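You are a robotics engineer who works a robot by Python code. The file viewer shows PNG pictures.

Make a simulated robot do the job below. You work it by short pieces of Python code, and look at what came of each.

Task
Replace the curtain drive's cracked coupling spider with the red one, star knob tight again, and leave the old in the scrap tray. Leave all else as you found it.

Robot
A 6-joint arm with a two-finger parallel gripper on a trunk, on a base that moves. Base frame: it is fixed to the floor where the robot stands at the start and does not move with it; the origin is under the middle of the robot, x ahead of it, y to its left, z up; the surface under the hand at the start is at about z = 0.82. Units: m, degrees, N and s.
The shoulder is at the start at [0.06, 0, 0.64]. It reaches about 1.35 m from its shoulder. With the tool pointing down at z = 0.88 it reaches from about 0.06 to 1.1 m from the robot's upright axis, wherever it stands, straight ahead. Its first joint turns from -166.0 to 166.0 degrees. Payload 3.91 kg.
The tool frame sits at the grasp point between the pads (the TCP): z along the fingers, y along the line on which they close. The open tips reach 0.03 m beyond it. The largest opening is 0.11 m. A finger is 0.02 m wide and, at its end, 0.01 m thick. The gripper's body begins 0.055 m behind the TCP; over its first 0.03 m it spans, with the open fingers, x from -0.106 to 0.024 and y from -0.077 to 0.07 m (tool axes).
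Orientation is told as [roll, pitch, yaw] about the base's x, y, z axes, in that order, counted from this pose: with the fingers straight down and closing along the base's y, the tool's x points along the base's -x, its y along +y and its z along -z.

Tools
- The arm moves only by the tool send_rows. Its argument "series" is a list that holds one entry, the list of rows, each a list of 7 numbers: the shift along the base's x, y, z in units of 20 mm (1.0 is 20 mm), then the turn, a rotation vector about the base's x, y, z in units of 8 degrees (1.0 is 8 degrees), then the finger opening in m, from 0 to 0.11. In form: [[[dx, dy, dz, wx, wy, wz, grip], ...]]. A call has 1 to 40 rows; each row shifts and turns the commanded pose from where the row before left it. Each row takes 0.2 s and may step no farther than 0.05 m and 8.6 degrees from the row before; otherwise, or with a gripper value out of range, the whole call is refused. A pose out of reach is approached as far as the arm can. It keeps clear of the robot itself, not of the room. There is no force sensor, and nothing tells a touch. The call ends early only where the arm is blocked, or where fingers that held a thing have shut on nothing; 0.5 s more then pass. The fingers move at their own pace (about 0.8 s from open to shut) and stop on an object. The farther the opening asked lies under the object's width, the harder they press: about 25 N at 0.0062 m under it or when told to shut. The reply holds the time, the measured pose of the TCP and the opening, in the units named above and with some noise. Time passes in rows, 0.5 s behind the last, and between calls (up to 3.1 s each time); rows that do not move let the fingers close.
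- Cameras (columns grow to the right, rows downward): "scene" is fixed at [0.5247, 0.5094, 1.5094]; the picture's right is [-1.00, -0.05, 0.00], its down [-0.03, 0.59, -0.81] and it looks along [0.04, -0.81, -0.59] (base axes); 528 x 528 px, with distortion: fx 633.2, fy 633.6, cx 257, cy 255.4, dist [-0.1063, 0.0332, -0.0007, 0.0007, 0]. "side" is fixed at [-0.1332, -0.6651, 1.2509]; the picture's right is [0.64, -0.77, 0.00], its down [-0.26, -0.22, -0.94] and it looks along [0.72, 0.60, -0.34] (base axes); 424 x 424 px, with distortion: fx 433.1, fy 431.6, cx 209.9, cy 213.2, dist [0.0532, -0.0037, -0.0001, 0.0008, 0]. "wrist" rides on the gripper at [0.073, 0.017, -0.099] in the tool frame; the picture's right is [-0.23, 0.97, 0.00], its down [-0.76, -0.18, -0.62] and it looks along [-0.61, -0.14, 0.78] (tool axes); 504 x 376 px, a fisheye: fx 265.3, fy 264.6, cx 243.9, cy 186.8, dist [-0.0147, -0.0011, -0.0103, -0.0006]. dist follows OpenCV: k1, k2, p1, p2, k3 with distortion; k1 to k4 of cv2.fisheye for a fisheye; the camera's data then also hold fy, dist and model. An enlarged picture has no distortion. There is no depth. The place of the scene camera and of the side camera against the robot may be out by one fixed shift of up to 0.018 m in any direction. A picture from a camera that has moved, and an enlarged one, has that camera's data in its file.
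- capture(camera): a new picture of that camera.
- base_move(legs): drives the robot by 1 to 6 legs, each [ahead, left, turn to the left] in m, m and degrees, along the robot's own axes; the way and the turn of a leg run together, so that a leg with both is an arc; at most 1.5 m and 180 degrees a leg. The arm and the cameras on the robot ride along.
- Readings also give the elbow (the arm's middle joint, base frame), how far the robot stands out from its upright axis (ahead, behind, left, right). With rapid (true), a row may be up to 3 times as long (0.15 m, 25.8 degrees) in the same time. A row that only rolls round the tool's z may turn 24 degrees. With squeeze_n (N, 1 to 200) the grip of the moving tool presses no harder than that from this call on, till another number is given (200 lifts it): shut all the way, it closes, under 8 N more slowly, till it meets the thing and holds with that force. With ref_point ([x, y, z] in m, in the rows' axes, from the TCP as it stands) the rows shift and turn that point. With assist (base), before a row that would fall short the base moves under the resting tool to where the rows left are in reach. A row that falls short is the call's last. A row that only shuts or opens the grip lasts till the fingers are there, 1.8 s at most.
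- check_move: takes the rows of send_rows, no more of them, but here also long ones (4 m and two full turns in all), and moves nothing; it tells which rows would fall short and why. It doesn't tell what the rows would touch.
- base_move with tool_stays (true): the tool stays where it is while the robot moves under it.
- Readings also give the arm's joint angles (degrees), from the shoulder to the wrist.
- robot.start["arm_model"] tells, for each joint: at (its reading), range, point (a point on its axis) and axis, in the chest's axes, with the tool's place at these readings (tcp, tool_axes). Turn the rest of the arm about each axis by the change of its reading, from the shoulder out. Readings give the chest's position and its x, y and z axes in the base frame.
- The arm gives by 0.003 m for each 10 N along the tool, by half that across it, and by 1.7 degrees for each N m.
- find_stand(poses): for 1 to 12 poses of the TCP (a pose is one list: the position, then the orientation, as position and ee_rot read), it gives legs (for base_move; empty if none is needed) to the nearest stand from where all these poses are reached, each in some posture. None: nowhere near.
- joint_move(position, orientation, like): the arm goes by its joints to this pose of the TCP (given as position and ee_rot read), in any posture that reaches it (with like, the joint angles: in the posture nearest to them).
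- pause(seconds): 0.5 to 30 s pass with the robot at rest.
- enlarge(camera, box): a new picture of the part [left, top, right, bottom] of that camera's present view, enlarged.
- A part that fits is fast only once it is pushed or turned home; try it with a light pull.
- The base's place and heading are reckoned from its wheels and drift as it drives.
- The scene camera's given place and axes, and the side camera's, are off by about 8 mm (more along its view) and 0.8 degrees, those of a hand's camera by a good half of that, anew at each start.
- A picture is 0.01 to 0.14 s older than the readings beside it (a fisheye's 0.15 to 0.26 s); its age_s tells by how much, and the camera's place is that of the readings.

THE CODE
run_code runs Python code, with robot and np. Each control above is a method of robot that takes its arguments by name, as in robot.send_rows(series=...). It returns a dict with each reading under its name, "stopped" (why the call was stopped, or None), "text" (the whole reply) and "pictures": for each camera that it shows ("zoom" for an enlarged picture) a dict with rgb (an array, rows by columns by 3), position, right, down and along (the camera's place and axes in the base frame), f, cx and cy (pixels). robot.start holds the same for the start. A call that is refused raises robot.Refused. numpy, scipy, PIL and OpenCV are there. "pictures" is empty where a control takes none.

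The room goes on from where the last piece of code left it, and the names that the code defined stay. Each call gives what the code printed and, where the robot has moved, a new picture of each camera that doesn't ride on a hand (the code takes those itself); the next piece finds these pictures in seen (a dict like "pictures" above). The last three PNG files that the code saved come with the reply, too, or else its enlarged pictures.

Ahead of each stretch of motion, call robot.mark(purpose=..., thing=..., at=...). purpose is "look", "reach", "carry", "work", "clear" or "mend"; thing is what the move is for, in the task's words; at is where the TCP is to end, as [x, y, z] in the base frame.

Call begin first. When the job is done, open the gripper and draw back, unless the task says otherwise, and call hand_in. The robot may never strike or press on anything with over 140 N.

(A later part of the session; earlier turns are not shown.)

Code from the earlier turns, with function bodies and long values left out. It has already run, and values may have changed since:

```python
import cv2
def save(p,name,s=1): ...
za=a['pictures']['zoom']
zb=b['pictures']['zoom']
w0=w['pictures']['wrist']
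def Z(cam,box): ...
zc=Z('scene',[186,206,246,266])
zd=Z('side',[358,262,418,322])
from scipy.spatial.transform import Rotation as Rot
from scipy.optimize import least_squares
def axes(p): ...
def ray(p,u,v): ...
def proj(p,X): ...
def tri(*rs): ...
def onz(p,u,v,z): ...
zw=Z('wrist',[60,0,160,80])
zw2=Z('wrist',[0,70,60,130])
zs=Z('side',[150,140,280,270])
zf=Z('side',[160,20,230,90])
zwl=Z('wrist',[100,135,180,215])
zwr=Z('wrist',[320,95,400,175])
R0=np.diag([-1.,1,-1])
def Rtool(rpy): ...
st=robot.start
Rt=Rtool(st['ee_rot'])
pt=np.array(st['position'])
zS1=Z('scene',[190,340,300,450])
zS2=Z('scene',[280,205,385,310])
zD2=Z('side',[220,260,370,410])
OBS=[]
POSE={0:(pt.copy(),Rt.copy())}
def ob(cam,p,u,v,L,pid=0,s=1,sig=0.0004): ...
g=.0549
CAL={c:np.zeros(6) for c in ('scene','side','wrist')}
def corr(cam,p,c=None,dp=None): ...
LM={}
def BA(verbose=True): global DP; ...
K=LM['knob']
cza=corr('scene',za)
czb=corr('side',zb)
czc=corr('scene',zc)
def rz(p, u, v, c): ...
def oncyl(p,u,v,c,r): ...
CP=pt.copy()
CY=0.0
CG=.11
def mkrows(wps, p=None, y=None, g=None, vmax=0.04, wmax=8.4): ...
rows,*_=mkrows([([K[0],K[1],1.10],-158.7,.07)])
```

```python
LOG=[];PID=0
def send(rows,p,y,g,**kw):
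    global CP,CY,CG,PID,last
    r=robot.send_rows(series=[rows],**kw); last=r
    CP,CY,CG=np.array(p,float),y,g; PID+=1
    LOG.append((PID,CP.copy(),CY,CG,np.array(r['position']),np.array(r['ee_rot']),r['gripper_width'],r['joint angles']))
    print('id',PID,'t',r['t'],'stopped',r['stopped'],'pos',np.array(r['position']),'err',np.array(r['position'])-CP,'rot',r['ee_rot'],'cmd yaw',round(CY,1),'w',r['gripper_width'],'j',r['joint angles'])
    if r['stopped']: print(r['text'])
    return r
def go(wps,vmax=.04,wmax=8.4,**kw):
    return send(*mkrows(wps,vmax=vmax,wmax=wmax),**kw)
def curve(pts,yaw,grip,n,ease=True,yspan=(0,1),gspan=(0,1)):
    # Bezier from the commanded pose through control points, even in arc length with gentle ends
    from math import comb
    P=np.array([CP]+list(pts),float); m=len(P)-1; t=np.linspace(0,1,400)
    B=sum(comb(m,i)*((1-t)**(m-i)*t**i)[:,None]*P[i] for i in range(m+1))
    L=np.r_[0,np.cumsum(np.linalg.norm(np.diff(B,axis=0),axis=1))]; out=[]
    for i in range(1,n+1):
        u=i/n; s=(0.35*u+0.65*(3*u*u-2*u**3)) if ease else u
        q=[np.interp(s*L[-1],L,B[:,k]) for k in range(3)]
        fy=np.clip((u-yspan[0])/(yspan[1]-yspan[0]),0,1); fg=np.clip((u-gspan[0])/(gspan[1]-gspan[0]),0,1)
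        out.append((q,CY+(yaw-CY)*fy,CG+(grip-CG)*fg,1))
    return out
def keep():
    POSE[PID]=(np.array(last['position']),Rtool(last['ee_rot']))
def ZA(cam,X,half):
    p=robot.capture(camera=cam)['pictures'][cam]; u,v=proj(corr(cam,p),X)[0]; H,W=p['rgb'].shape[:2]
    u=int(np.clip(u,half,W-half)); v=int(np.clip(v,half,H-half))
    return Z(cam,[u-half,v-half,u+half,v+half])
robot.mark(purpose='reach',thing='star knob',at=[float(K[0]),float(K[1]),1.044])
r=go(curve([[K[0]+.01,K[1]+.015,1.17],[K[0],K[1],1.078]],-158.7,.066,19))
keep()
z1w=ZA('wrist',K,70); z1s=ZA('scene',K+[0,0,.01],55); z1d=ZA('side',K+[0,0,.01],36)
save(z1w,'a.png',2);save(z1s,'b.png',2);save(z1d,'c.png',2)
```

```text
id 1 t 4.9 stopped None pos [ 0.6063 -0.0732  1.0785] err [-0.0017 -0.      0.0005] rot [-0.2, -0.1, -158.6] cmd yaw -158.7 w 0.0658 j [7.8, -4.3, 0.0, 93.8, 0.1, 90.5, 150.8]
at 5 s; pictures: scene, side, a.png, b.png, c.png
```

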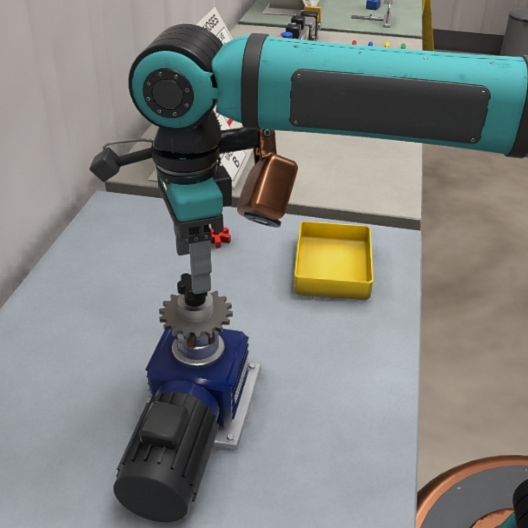

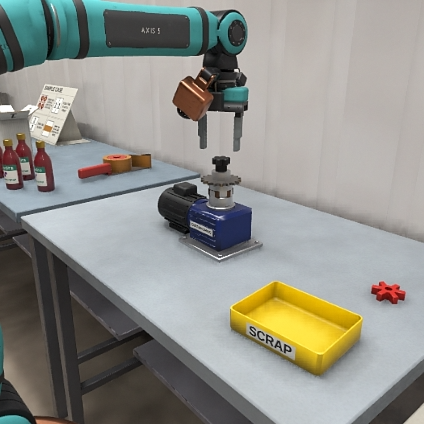

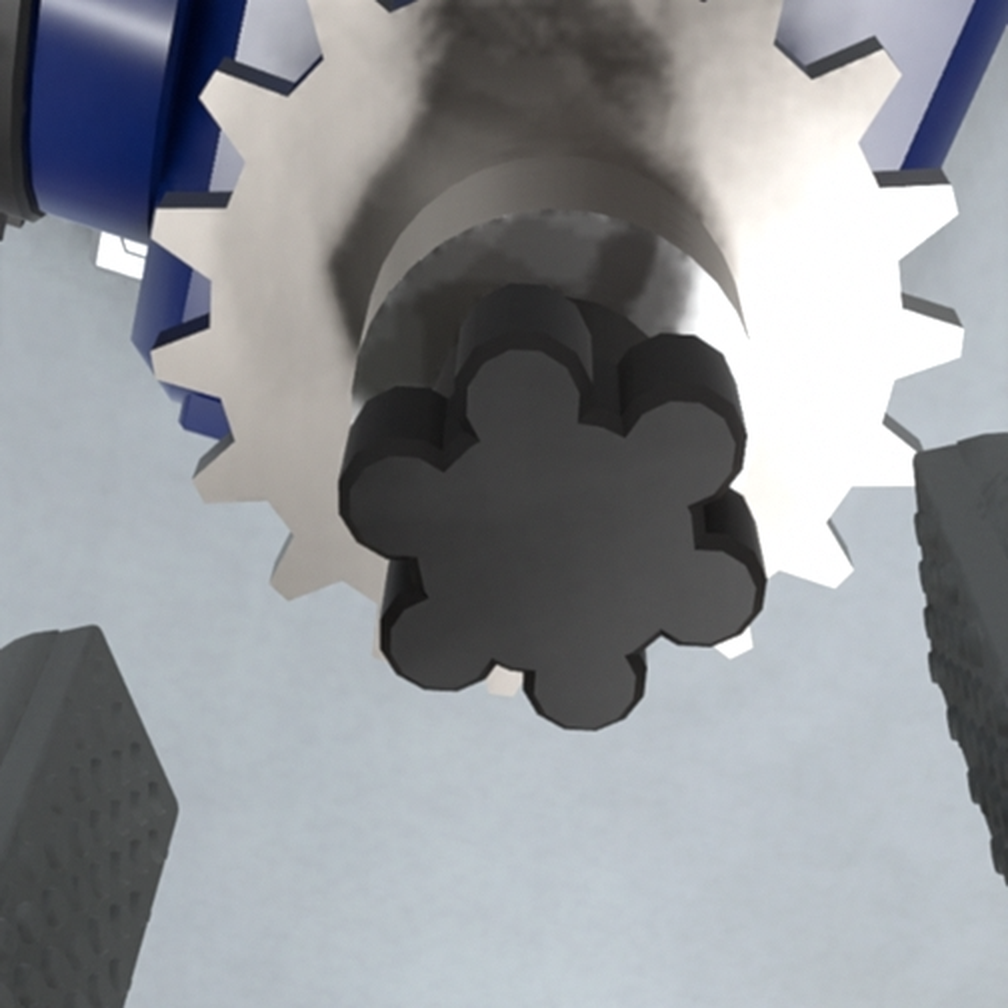

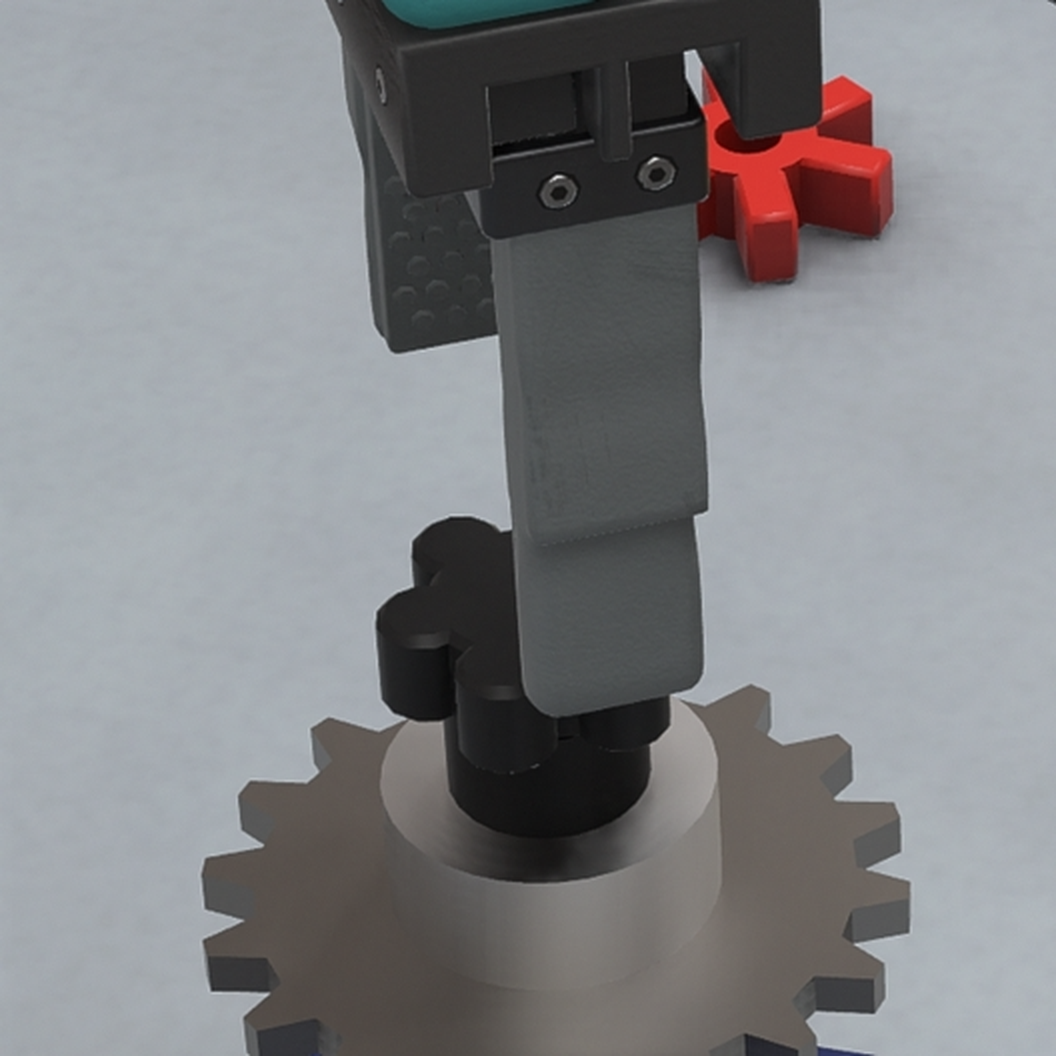

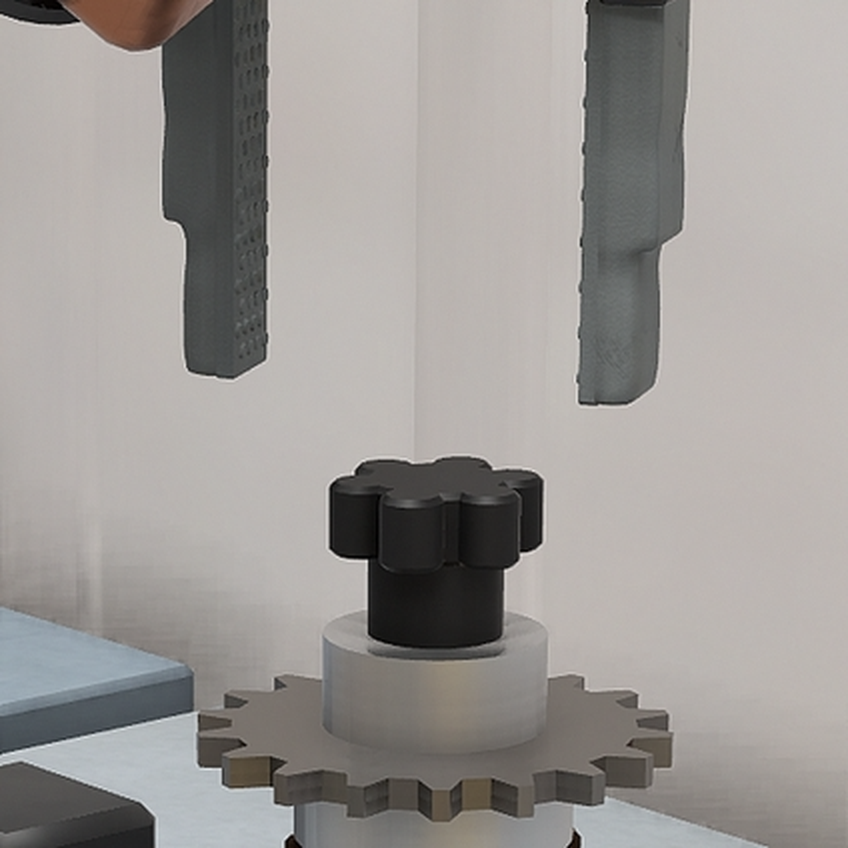

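```python
def diagc(pts):
    pts=np.array(pts,float); n=len(pts)//2; A=[];b=[]
    for i in range(n):
        d=pts[i+n]-pts[i]; nn=np.array([-d[1],d[0]])/np.linalg.norm(d); A.append(nn); b.append(nn@pts[i])
    return np.linalg.lstsq(np.array(A),np.array(b),rcond=None)[0]
nt=[(480,434),(580,421),(627,437),(688,505),(695,547),(661,630),(625,655),(535,671),(494,662),(428,597),(417,557),(443,471)]
c=diagc(nt);print(c)
g=.0329
ob('wrist',z1w,*c,'knob',1,2,.0002)
ob('wrist',z1w,100,623,('tool',[.01,-g,.03]),1,2,.0003);ob('wrist',z1w,180,808,('tool',[-.01,-g,.03]),1,2,.0003);ob('wrist',z1w,914,452,('tool',[.01,g,.03]),1,2,.0003)
ob('side',z1d,234,378,('tool',[-.01,-g,.03]),1,2);ob('side',z1d,266,361,('tool',[.01,-g,.03]),1,2);ob('side',z1d,579,405,('tool',[-.01,g,.03]),1,2)
ob('scene',z1s,393,355,('tool',[.01,g,.03]),1,2)
ob('side',z1d,436,479,'knob',1,2)
BA()
K=LM['knob']
cw=corr('wrist',z1w,dp=DP[1])
an=[]
for u,v in nt:
    X=onz(cw,u/2-.25,v/2-.25,K[2])-K; an.append(np.degrees(np.arctan2(X[1],X[0]))); print(np.hypot(*X[:2]).round(4),an[-1].round(1))
print((np.mean([(a-21.3+30)%60-30 for a in an])+21.3))
w1=robot.capture(camera='wrist')['pictures']['wrist']; save(w1,'a.png',2)
print('cam in tool',POSE[1][1].T@(w1['position']-POSE[1][0])); print(POSE[1][1].T@axes(w1))
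print(proj(corr('wrist',w1),np.array([LM['red'],LM['bA'],LM['t4']])))
z1r=ZA('wrist',LM['red'],30); save(z1r,'b.png',2)
```

```text
[556.9972 552.4416]
scene [0.0157 0.0031 0.0077] [-0.3812  0.3411  0.141 ]
side [-0.007   0.0132  0.0099] [ 0.5436  0.5146 -0.1948]
wrist [ 0.0003 -0.0002  0.0063] [ 0.3083  0.0107 -0.4577]
bA [ 0.5413 -0.1288  0.8354] [0.0013 0.0011 0.0012]
bB [ 0.5633 -0.0021  0.8356] [0.0014 0.0011 0.0013]
knob [ 0.6069 -0.0765  1.0309] [0.0004 0.0004 0.0005]
red [ 0.624  -0.4576  0.8367] [0.0015 0.0019 0.0017]
t1 [ 0.466  -0.4672  0.8585] [0.0019 0.002  0.0018]
t2 [ 0.3442 -0.4588  0.8577] [0.0021 0.0021 0.002 ]
t3 [ 0.3558 -0.2985  0.8586] [0.0019 0.0018 0.0017]
t4 [ 0.4774 -0.3075  0.8588] [0.0016 0.0016 0.0015]
rms 0.932029784156901
 big wrist ('tool', [0.01, -0.0549, 0.03]) 0 [ 1.4401 -2.4154]
 big wrist ('tool', [-0.01, -0.0329, 0.03]) 1 [0.0259 2.3909]
 big wrist ('tool', [0.01, 0.0329, 0.03]) 1 [-3.4268  1.5182]
0.0131 39.8
0.0126 -0.2
0.0126 -20.2
0.0127 -59.9
0.0127 -79.1
0.0129 -120.4
0.0127 -139.6
0.0128 -179.7
0.013 162.3
0.0128 120.4
0.0128 101.5
0.0128 61.1
20.50092785502298
cam in tool [ 0.0736  0.0179 -0.0998]
[[-0.2259 -0.7622 -0.6066]
 [ 0.9742 -0.1768 -0.1406]
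 [-0.     -0.6227  0.7825]]
[[463.2431 119.3317]
 [277.1827 117.5355]
 [375.4619 180.9398]]
at 5 s; pictures: a.png, b.png
```

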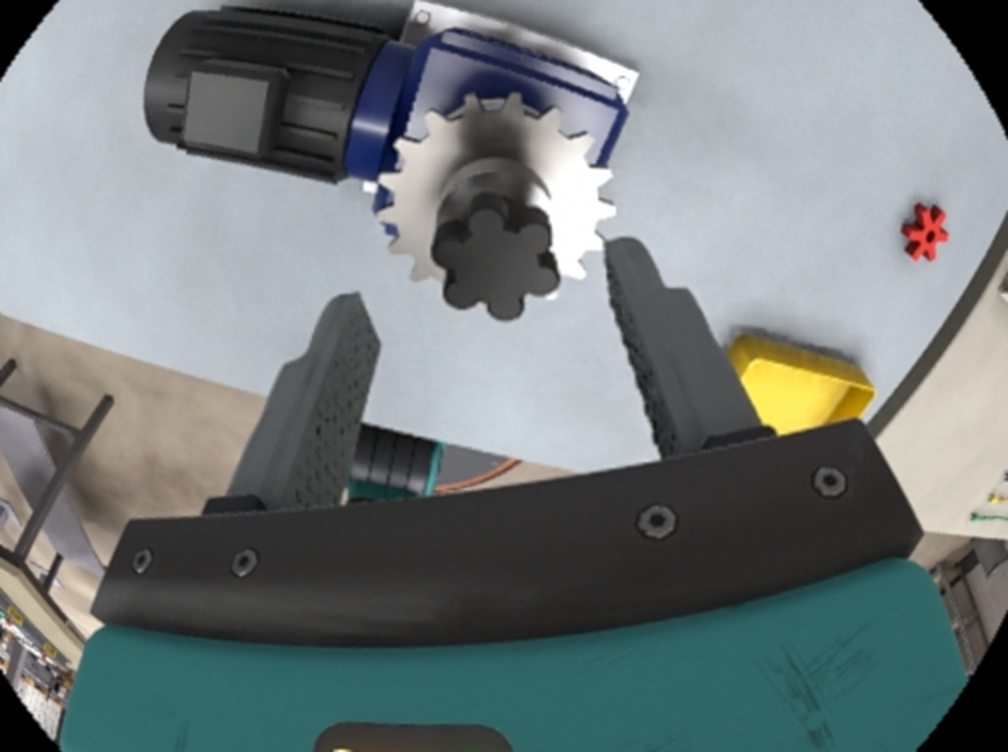

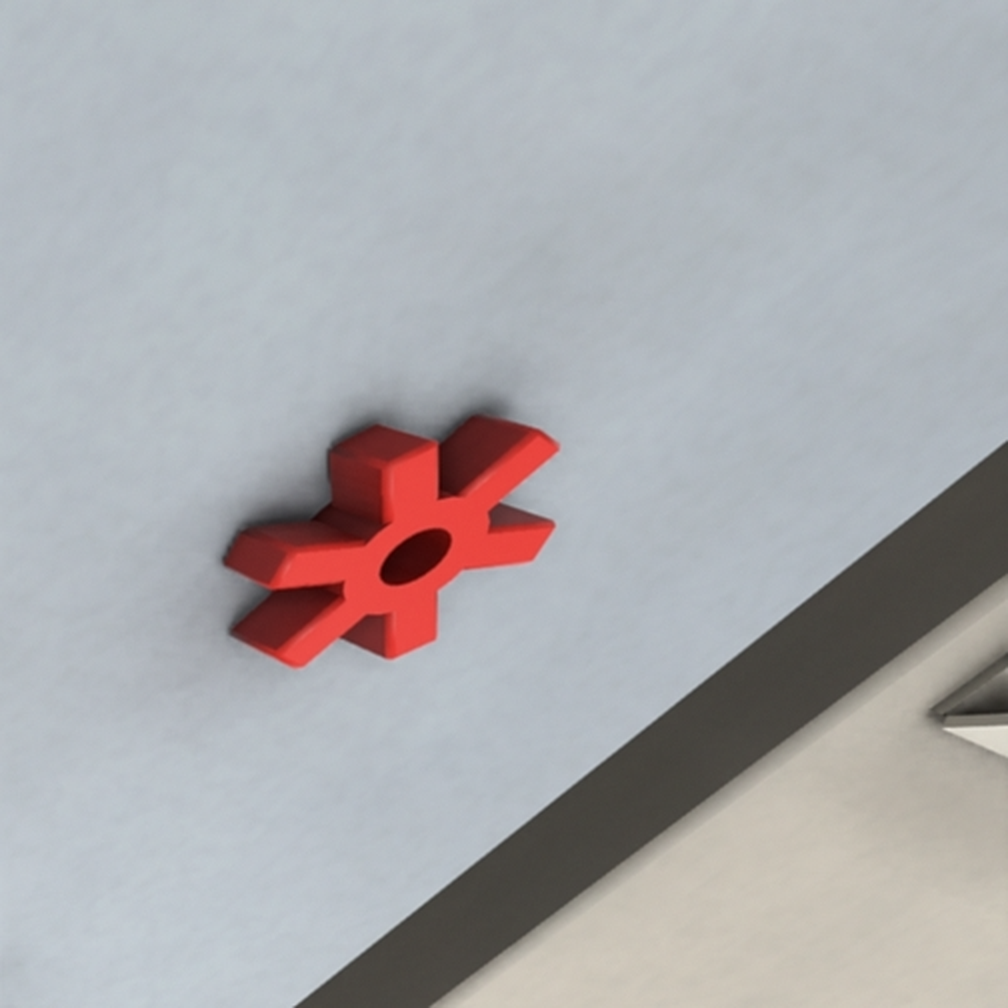

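```python
ob('wrist',z1r,416,557,'red',1,2)
z1b=Z('wrist',[280,10,340,70]); save(z1b,'a.png',2)
z1t=Z('wrist',[355,145,445,235]); save(z1t,'b.png',2)
WC={0:w0,1:w1}
def mount():
    ts=[POSE0[i][1].T@(WC[i]['position']-POSE0[i][0]) for i in WC]; Rs=Rot.from_matrix([POSE0[i][1].T@axes(WC[i]) for i in WC]).mean().as_matrix()
    return np.mean(ts,0),Rs
POSE0=dict(POSE)
MT,MR=mount(); print(MT,MR)
def toolfromcam(p):
    R=axes(p)@MR.T; return p['position']-R@MT,R
for i in WC:
    p,R=toolfromcam(WC[i]); print(p,Rot.from_matrix(R@R0).as_euler('xyz',degrees=True))
```

```text
[ 0.0733  0.0171 -0.0995] [[-0.2268 -0.7614 -0.6073]
 [ 0.9739 -0.1778 -0.1409]
 [-0.0007 -0.6234  0.7819]]
[0.7068 0.0905 1.2233] [-0.0759  0.0377 -0.0559]
[ 0.607  -0.0738  1.0787] [  -0.2242   -0.0376 -158.5442]
at 5 s; pictures: a.png, b.png
```

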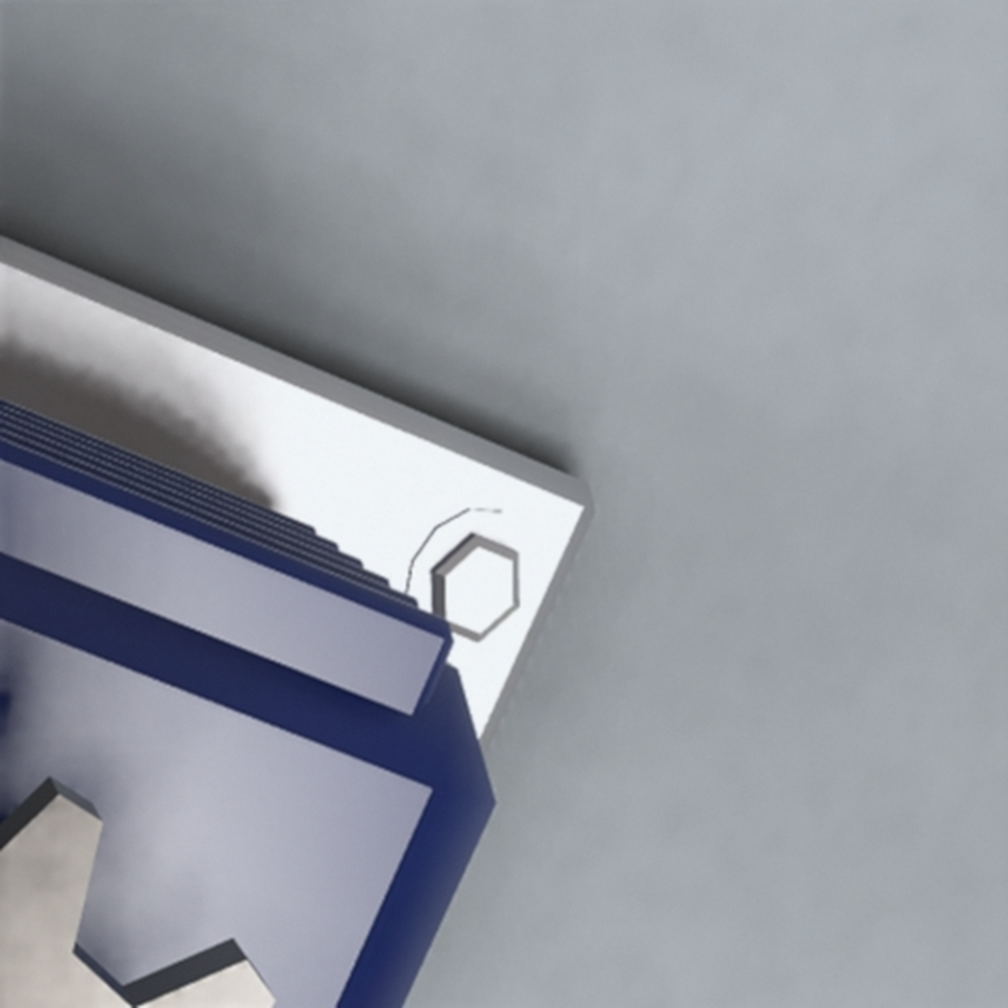

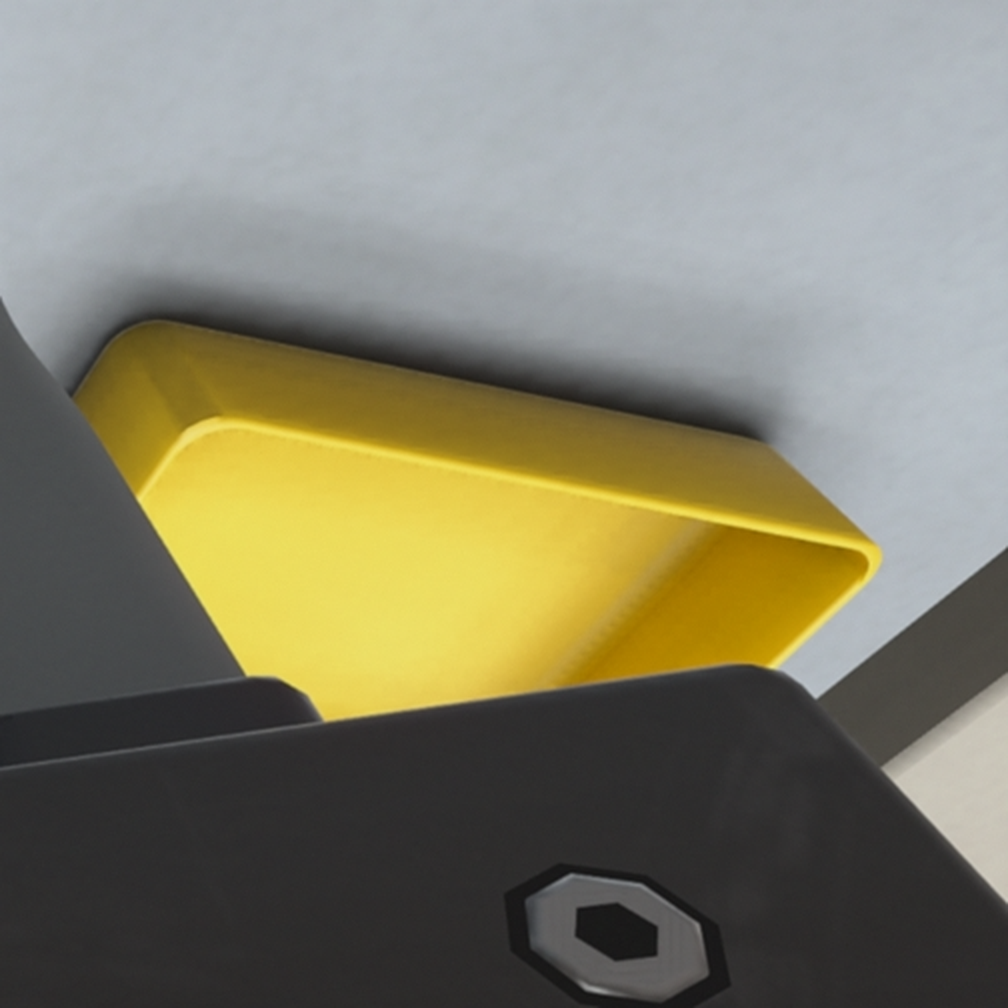

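```python
ob('wrist',z1b,480,590,'bC',1,2); ob('side',zs,696,659,'bC',0,2)
ob('wrist',z1t,200,428,'t4',1,2,.001); ob('wrist',z1t,875,554,'t1',1,2,.001)
MT=np.array([.0732,.017,-.0993])
for i in WC: POSE[i]=toolfromcam(WC[i])
def keep():
    p=robot.capture(camera='wrist')['pictures']['wrist']; WC[PID]=p
    POSE0[PID]=(np.array(last['position']),Rtool(last['ee_rot'])); POSE[PID]=toolfromcam(p)
    print('tool by cam',POSE[PID][0],'-cmd',POSE[PID][0]-CP,Rot.from_matrix(POSE[PID][1]@R0).as_euler('xyz',degrees=True).round(2))
    return p
def BA(verbose=True):
    global DP,FG
    names=sorted({o[4] for o in OBS if isinstance(o[4],str)}); pids=sorted({o[5] for o in OBS})
    X0=[LM[n] if n in LM else tri(*[ray(corr(o[0],o[1]),o[2],o[3]) for o in OBS if isinstance(o[4],str) and o[4]==n])[0] for n in names]
    cams=['scene','side','wrist']; pre=[]
    for cam,p,u,v,L,pid,sig in OBS:
        o,d=ray(p,u,v); A=axes(p); dc=A.T@d; e1=np.cross([0,1,0],dc); e1/=np.linalg.norm(e1); e2=np.cross(dc,e1); pre.append((o,A,np.array([e1,e2])))
    x0=np.r_[np.concatenate([CAL[c] for c in cams]),np.zeros(6),np.zeros(6*len(pids)),np.ravel(X0)]
    k=24+6*len(pids)
    def f(x):
        C=x[:18].reshape(3,6); G=x[18:24]; P=x[24:k].reshape(-1,6); X=x[k:].reshape(-1,3); r=[]
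        RC=Rot.from_rotvec(C[:,3:]).as_matrix(); RP=Rot.from_rotvec(P[:,3:]).as_matrix()
        for (cam,p,u,v,L,pid,sig),(o,A,E) in zip(OBS,pre):
            ci=cams.index(cam); pi=pids.index(pid); p0,Rr=POSE[pid]
            pos=o+A@C[ci,:3]; A2=A@RC[ci]
            if cam=='wrist': pos=p0+P[pi,:3]+RP[pi]@(pos-p0); A2=RP[pi]@A2
            W=X[names.index(L)] if isinstance(L,str) else p0+P[pi,:3]+RP[pi]@Rr@(np.array(L[1])+G[:3]+np.sign(L[1])*G[3:])
            r.append(E@(A2.T@(W-pos))/sig)
        pr=[C[0]/.012,C[1]/.012,C[2]/np.r_[[.004]*3,[.007]*3],G/np.r_[[.0003]*3,[.0006]*3],(P/np.r_[[.0004]*3,[.0015]*3]).ravel()]
        return np.r_[np.ravel(r),np.concatenate(pr)]
    s=least_squares(f,x0,x_scale=.001); x=s.x
    cov=np.linalg.inv(s.jac.T@s.jac); sd=np.sqrt(np.diag(cov))
    for i,c in enumerate(cams): CAL[c]=x[6*i:6*i+6]
    FG=x[18:24]
    DP={pid:(x[24+6*i:30+6*i],POSE[pid][0]) for i,pid in enumerate(pids)}
    for i,n in enumerate(names): LM[n]=x[k+3*i:k+3*i+3]
    if verbose:
        for i,c in enumerate(cams): print(c,CAL[c][:3],np.degrees(CAL[c][3:]))
        print('finger',FG); print({i:DP[i][0][:3] for i in DP})
        for i,n in enumerate(names): print(n,LM[n],sd[k+3*i:k+3*i+3])
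        rr=s.fun[:2*len(OBS)].reshape(-1,2); print('rms',rr.std())
        for o,e in zip(OBS,rr):
            if np.abs(e).max()>2: print(' big',o[0],o[4],o[5],e)
BA()
```

```text
scene [ 0.014   0.0031 -0.0019] [-0.241   0.5145 -0.3399]
side [-0.0035  0.004  -0.003 ] [-0.0836  0.312   0.0091]
wrist [ 0.0013 -0.001   0.0044] [-0.2075 -0.3058 -0.3192]
finger [-0.     -0.0001 -0.     -0.0003  0.0008 -0.0001]
{0: array([ 0.    , -0.    , -0.0001]), 1: array([-0.    ,  0.    ,  0.0001])}
bA [ 0.539  -0.1309  0.8341] [0.0011 0.0009 0.0015]
bB [ 0.561  -0.0027  0.8336] [0.0011 0.0009 0.0015]
bC [ 0.6532 -0.1514  0.8333] [0.0008 0.0008 0.0017]
knob [ 0.6069 -0.0771  1.0313] [0.0004 0.0005 0.0008]
red [ 0.6236 -0.4636  0.8358] [0.0013 0.002  0.0016]
t1 [ 0.4641 -0.4734  0.8593] [0.0016 0.0021 0.0016]
t2 [ 0.3407 -0.465   0.8598] [0.0021 0.0022 0.0018]
t3 [ 0.3521 -0.3028  0.8602] [0.0019 0.0018 0.0017]
t4 [ 0.4747 -0.3116  0.8593] [0.0014 0.0015 0.0015]
rms 0.37667697543467366
at 5 s; pictures: none, as the robot has not moved
```

```python
K=LM['knob'].copy()
CP=POSE[1][0].copy()
r=go([([K[0],K[1],1.058],-159.5,.060,1),([K[0],K[1],1.042],-159.5,.054,2),([K[0],K[1],1.042],-159.5,0.0,1)])
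keep()
z2w=ZA('wrist',K,70); z2s=ZA('scene',K+[0,0,-.01],50); z2d=ZA('side',K+[0,0,-.02],36)
save(z2w,'a.png',2);save(z2s,'b.png',2);save(z2d,'c.png',2)
```

```text
id 2 t 6.6 stopped None pos [ 0.6065 -0.0775  1.0411] err [-0.0004 -0.0004 -0.0009] rot [-0.1, 0.2, -159.4] cmd yaw -159.5 w 0.0367 j [8.1, -4.6, 0.0, 98.0, 0.2, 86.3, 151.3]
tool by cam [ 0.6067 -0.0777  1.0409] -cmd [-0.0003 -0.0006 -0.0011] [  -0.19    0.17 -159.44]
at 7 s; pictures: scene, side, a.png, b.png, c.png
```

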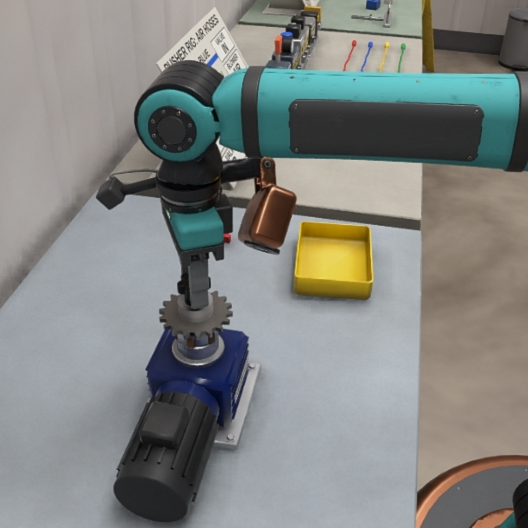

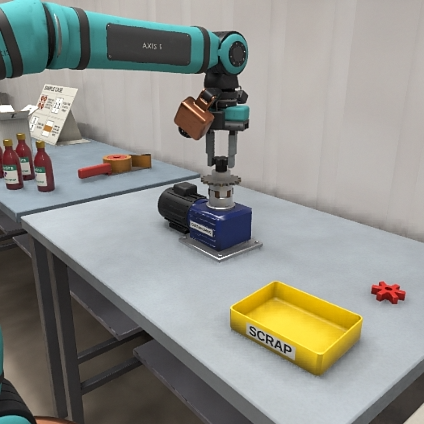

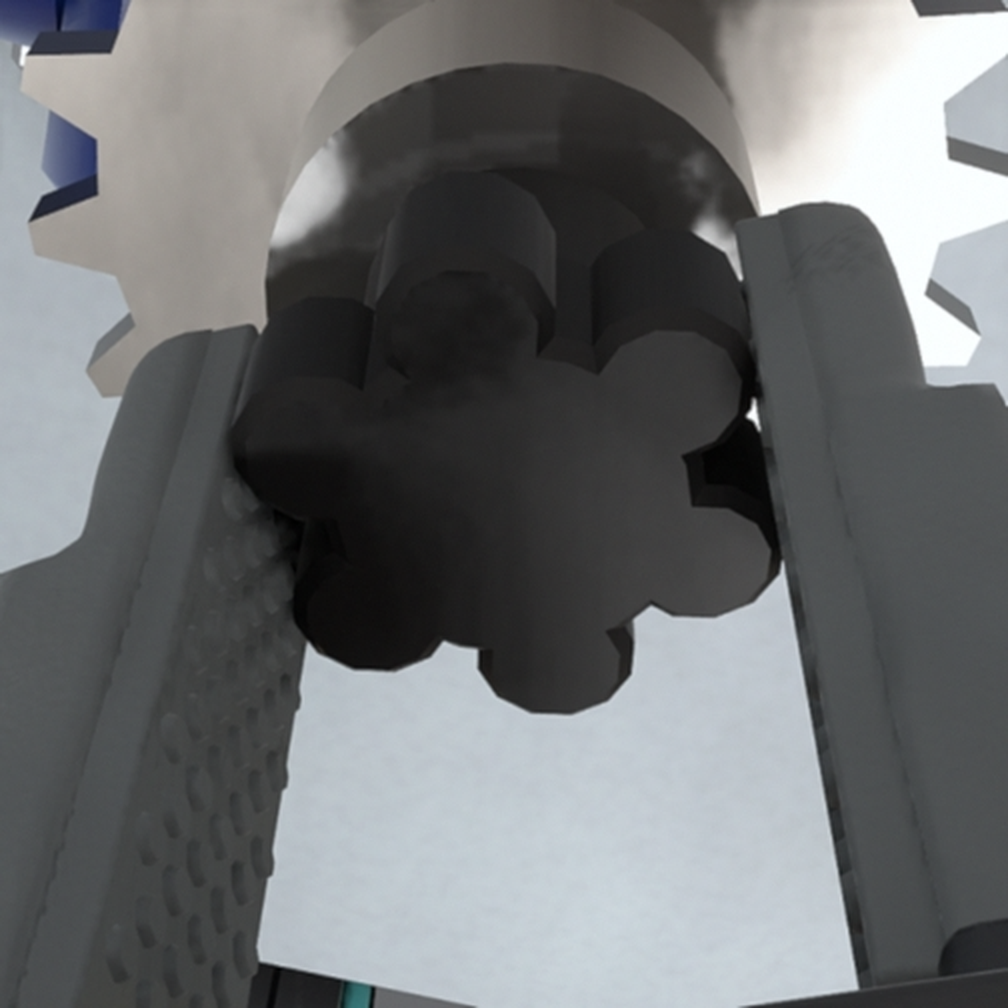

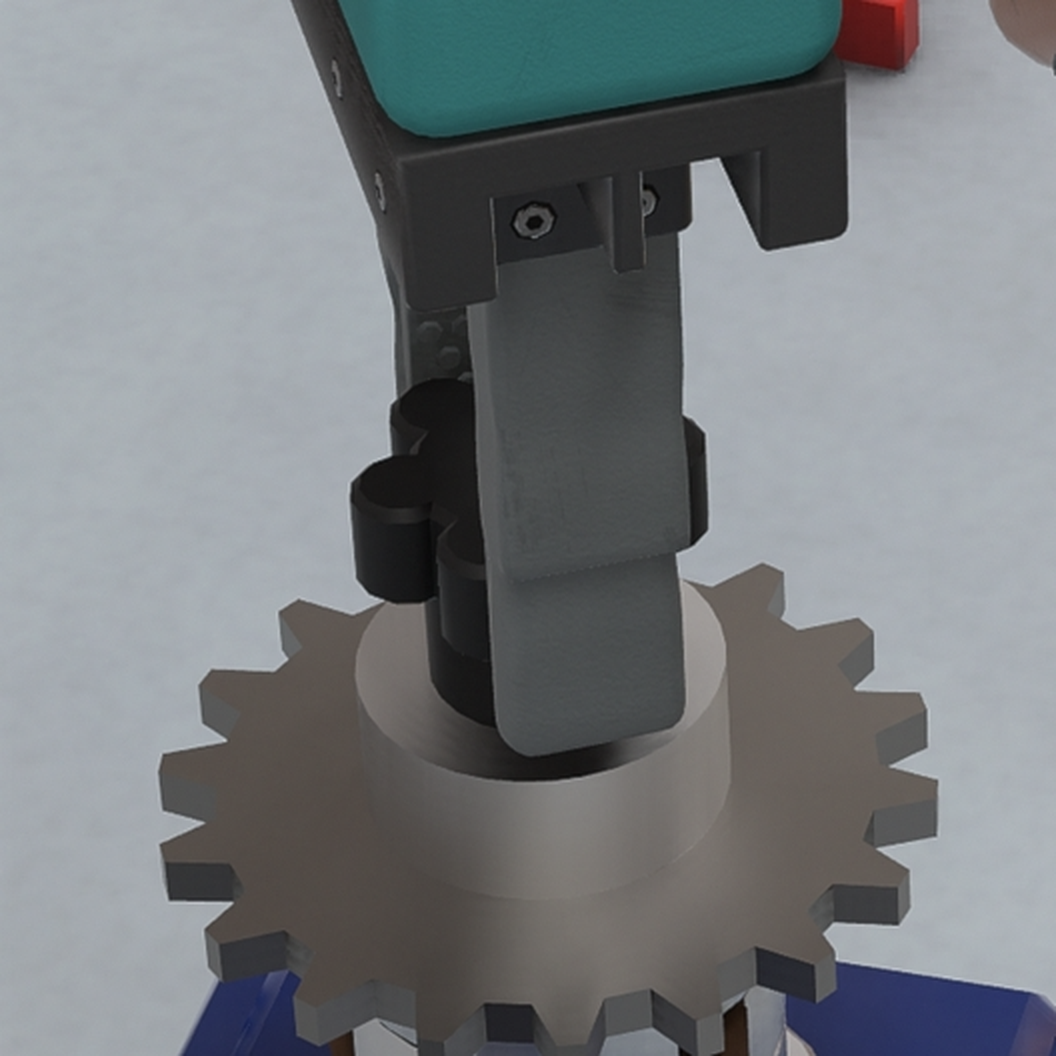

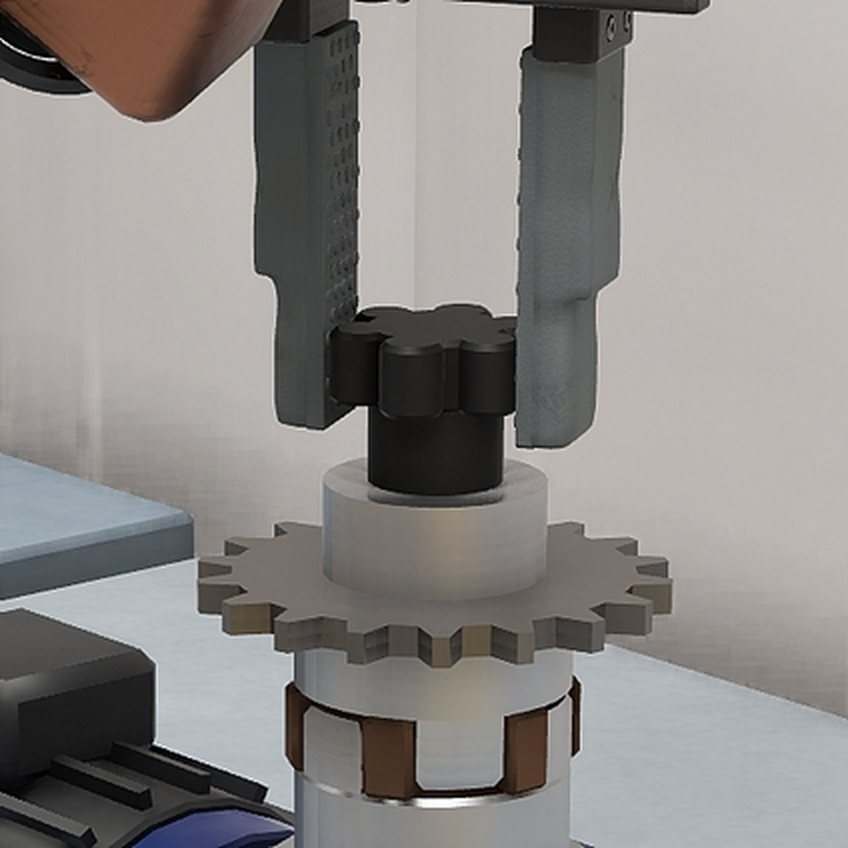

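```python
c=diagc([(537,358),(597,374),(681,456),(692,504),(490,648),(443,641),(345,560),(337,519)]); print(c)
def wtool(p,u,v,s=1):
    # ray of a wrist pixel in the tool frame
    o,d=ray(corr('wrist',p),(u+.5)/s-.5,(v+.5)/s-.5); p0,R=toolfromcam(p); return R.T@(o-p0),R.T@d
def wz(p,u,v,zt,s=1):
    o,d=wtool(p,u,v,s); return o+d*(zt-o[2])/d[2]
print('knob in tool',wz(z2w,*c,POSE[2][0][2]-K[2],2))
def roll(deg,step=15):
    n=int(np.ceil(abs(deg)/step-1e-9)); return [(CP.copy(),CY+deg,CG,n)]
BOX=[192,146,252,206]
zref=Z('side',BOX)
robot.mark(purpose='work',thing='star knob',at=[float(K[0]),float(K[1]),1.043])
r=go([(CP.copy(),CY+16,0.,2),(CP.copy(),CY+180,0.,10)])
keep()
z3=Z('side',BOX); z3w=ZA('wrist',K,70)
save(zref,'a.png',2);save(z3,'b.png',2);save(z3w,'c.png',2)
```

```text
[514.5369 510.29  ]
knob in tool [0.0013 0.0001 0.0097]
id 3 t 9.6 stopped None pos [ 0.6083 -0.0771  1.0413] err [ 0.0014 -0.     -0.0007] rot [-0.1, 0.2, 20.5] cmd yaw 20.5 w 0.0367 j [8.0, -4.4, 0.0, 97.7, -0.2, 86.6, -28.4]
tool by cam [ 0.6072 -0.0765  1.0417] -cmd [ 0.0003  0.0006 -0.0003] [-0.16  0.18 20.51]
at 10 s; pictures: scene, side, a.png, b.png, c.png
```

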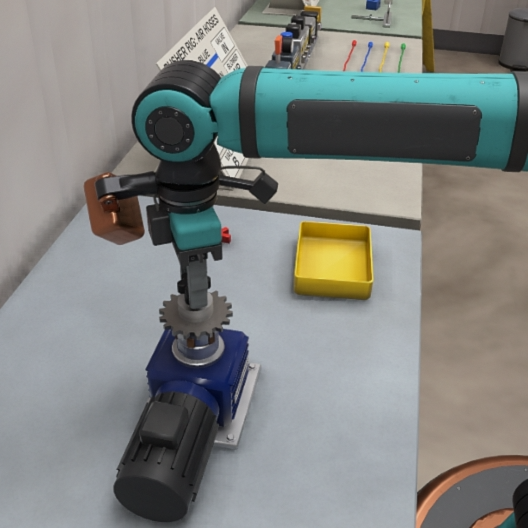

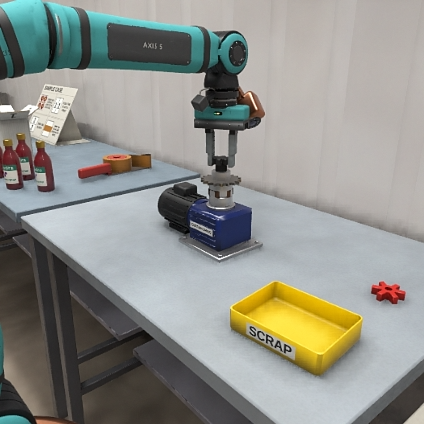

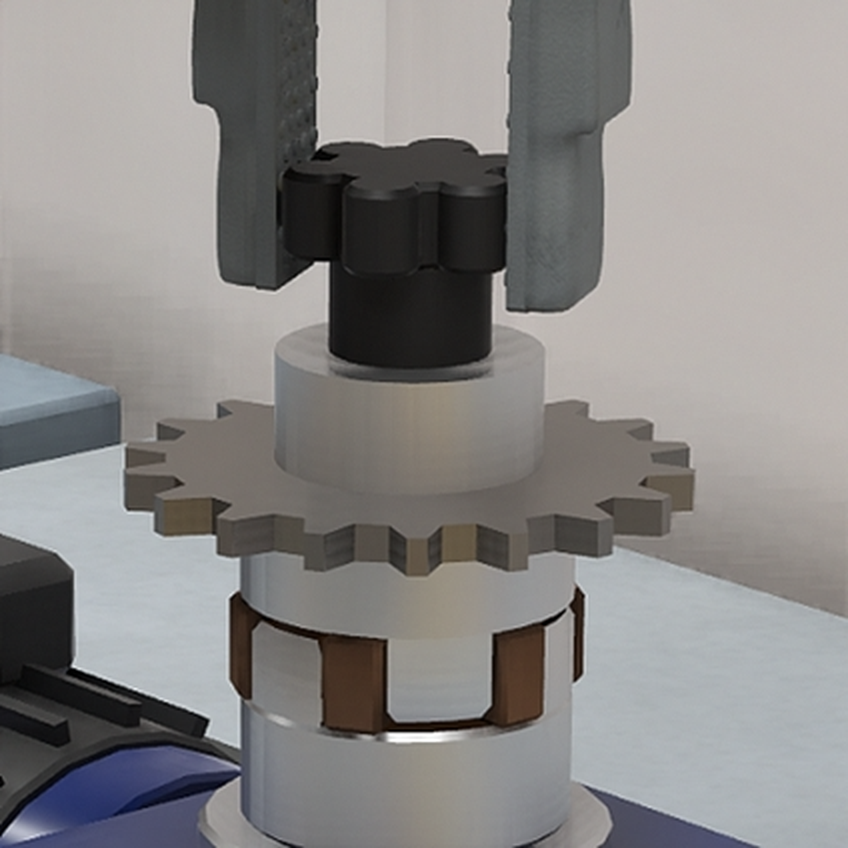

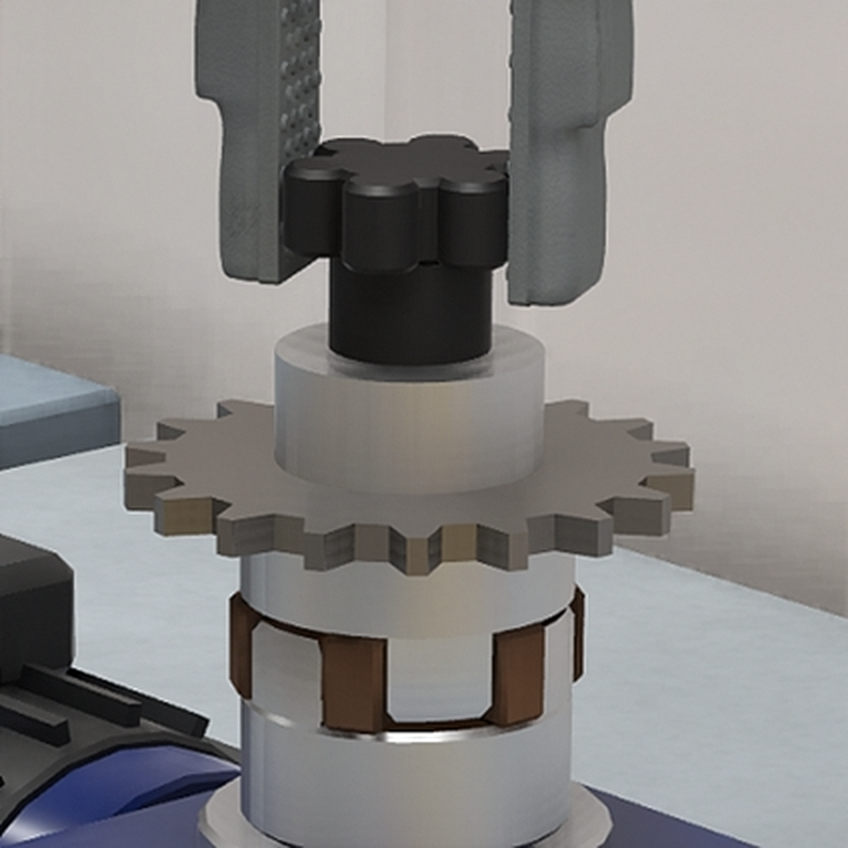

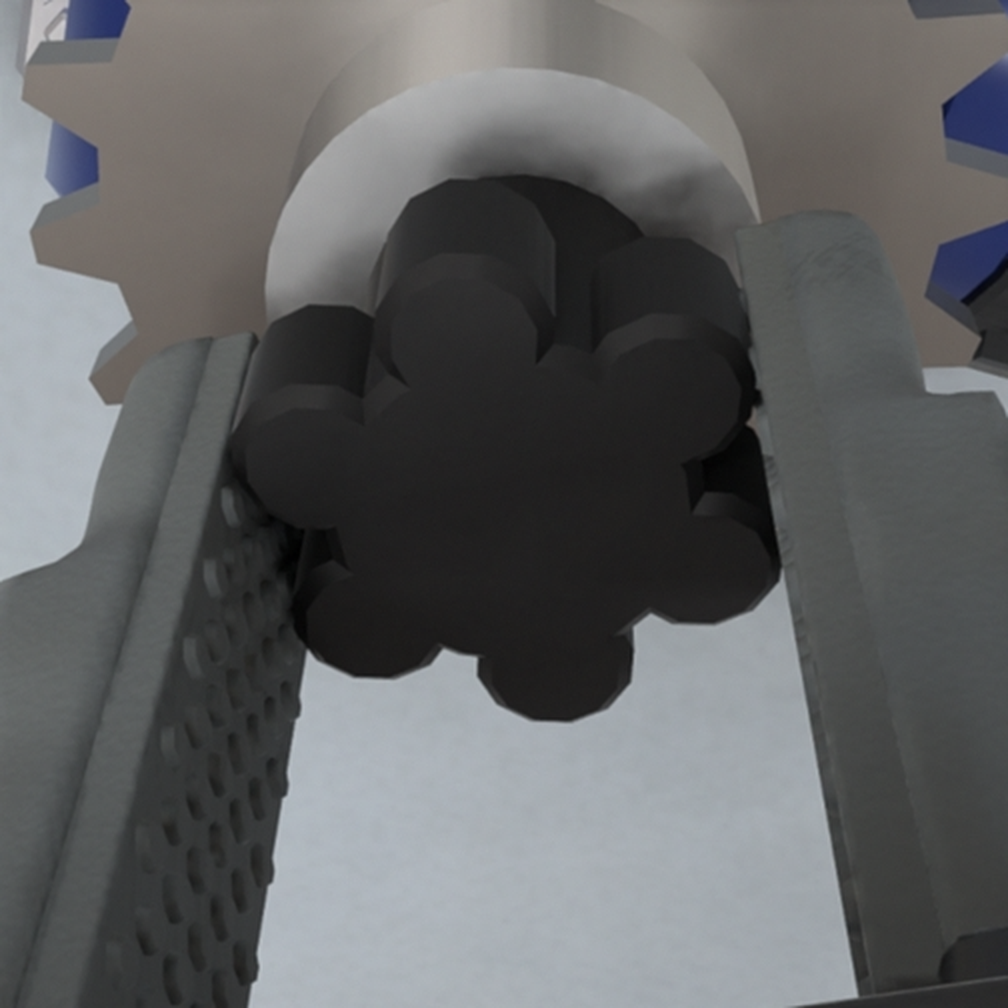

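```python
def shift(a,b,box):
    l,t,r_,b_=box; A=cv2.cvtColor(np.asarray(a['rgb']).astype(np.uint8),cv2.COLOR_RGB2GRAY).astype(np.float32); B=cv2.cvtColor(np.asarray(b['rgb']).astype(np.uint8),cv2.COLOR_RGB2GRAY).astype(np.float32)
    A=cv2.resize(A,None,fx=4,fy=4,interpolation=cv2.INTER_CUBIC);B=cv2.resize(B,None,fx=4,fy=4,interpolation=cv2.INTER_CUBIC)
    m=cv2.matchTemplate(B,A[t*4:b_*4,l*4:r_*4],cv2.TM_CCOEFF_NORMED); _,mx,_,loc=cv2.minMaxLoc(m); return loc[0]/4-l,loc[1]/4-t,round(mx,3)
def neckz(p):
    G=np.asarray(p['rgb']).astype(float).mean(2)[:,198:212].mean(1)
    v=200
    while G[v]>50 and v>5: v-=1
    vv=v+(50-G[v])/(G[v+1]-G[v]); return oncyl(corr('side',p),205,vv,K,.013)[1]
print(neckz(zref),neckz(z3))
r=go([(CP.copy(),CY+114,0.,6),(CP+[0,0,.0035],CY+138,0.,3)])
keep()
z4=Z('side',BOX); print(neckz(z4)); save(z4,'a.png',2)
TURN=318
```

```text
1.0012 1.0016
id 4 t 11.7 stopped None pos [ 0.6074 -0.077   1.0428] err [ 0.0005  0.0001 -0.0027] rot [-0.1, 0.3, 158.4] cmd yaw 158.5 w 0.0367 j [8.0, -4.6, 0.0, 97.9, 0.1, 86.3, -166.5]
tool by cam [ 0.607  -0.0778  1.0409] -cmd [ 0.0001 -0.0007 -0.0046] [ -0.12   0.24 158.31]
0.9994
at 12 s; pictures: scene, side, a.png
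```

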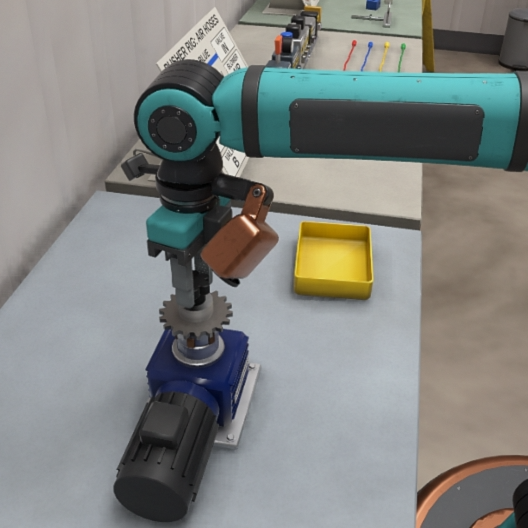

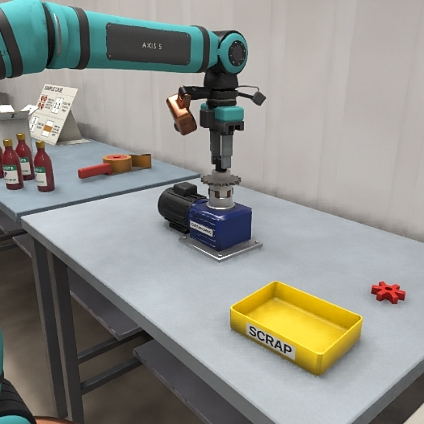

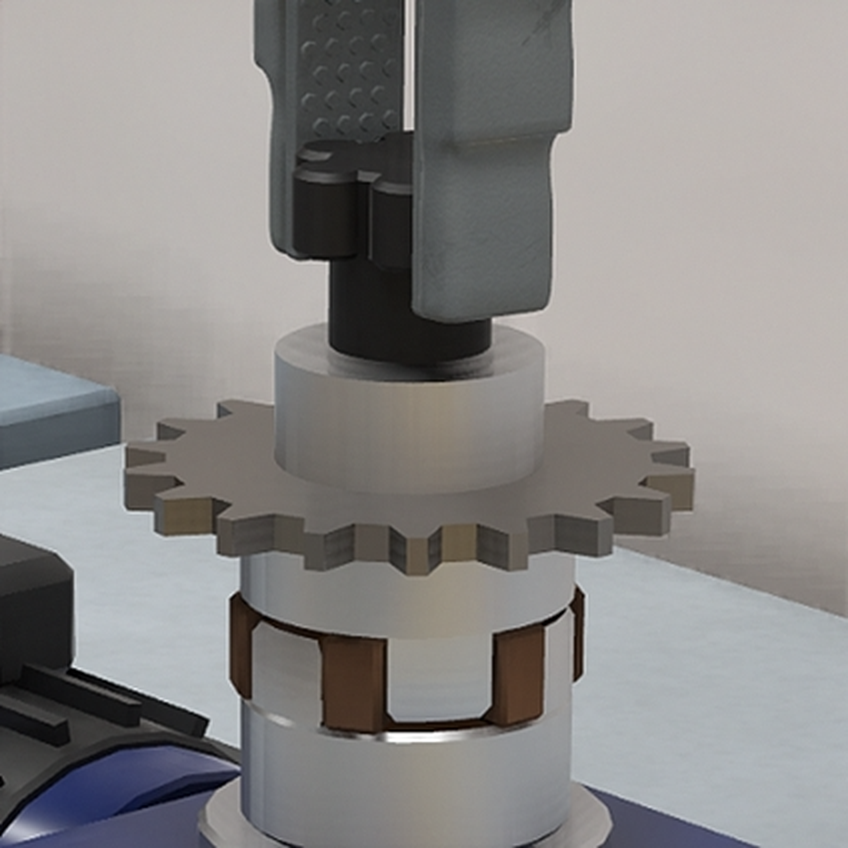

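```python
def stroke_off(zgrip,pull=.0035):
    global TURN
    P=np.array([CP[0],CP[1],zgrip]); y1=CY; y0=CY-300
    go([(CP.copy(),y1,.054,1),(P,y1-8,.054,1),(P,y0,.054,13),(P,y0,0.,1),(P,y1-24,0.,13),(P+[0,0,pull],y1,0.,3)])
    TURN+=300
stroke_off(1.043)
keep()
z5=Z('side',BOX); print(shift(z4,z5,(146,70,200,135)),shift(z4,z5,(165,165,245,185))); save(z5,'a.png',2)
```

```text
id 5 t 19.5 stopped None pos [ 0.6071 -0.0762  1.0434] err [ 0.0002  0.0009 -0.0031] rot [0.2, 0.0, 158.7] cmd yaw 158.5 w 0.0367 j [8.0, -4.5, 0.0, 97.6, -0.2, 86.8, -166.6]
tool by cam [ 0.6069 -0.0772  1.043 ] -cmd [-0.     -0.0002 -0.0035] [  0.19  -0.02 158.69]
(0.25, -3.25, 0.973) (-0.25, -3.25, 0.971)
at 20 s; pictures: scene, side, a.png
```

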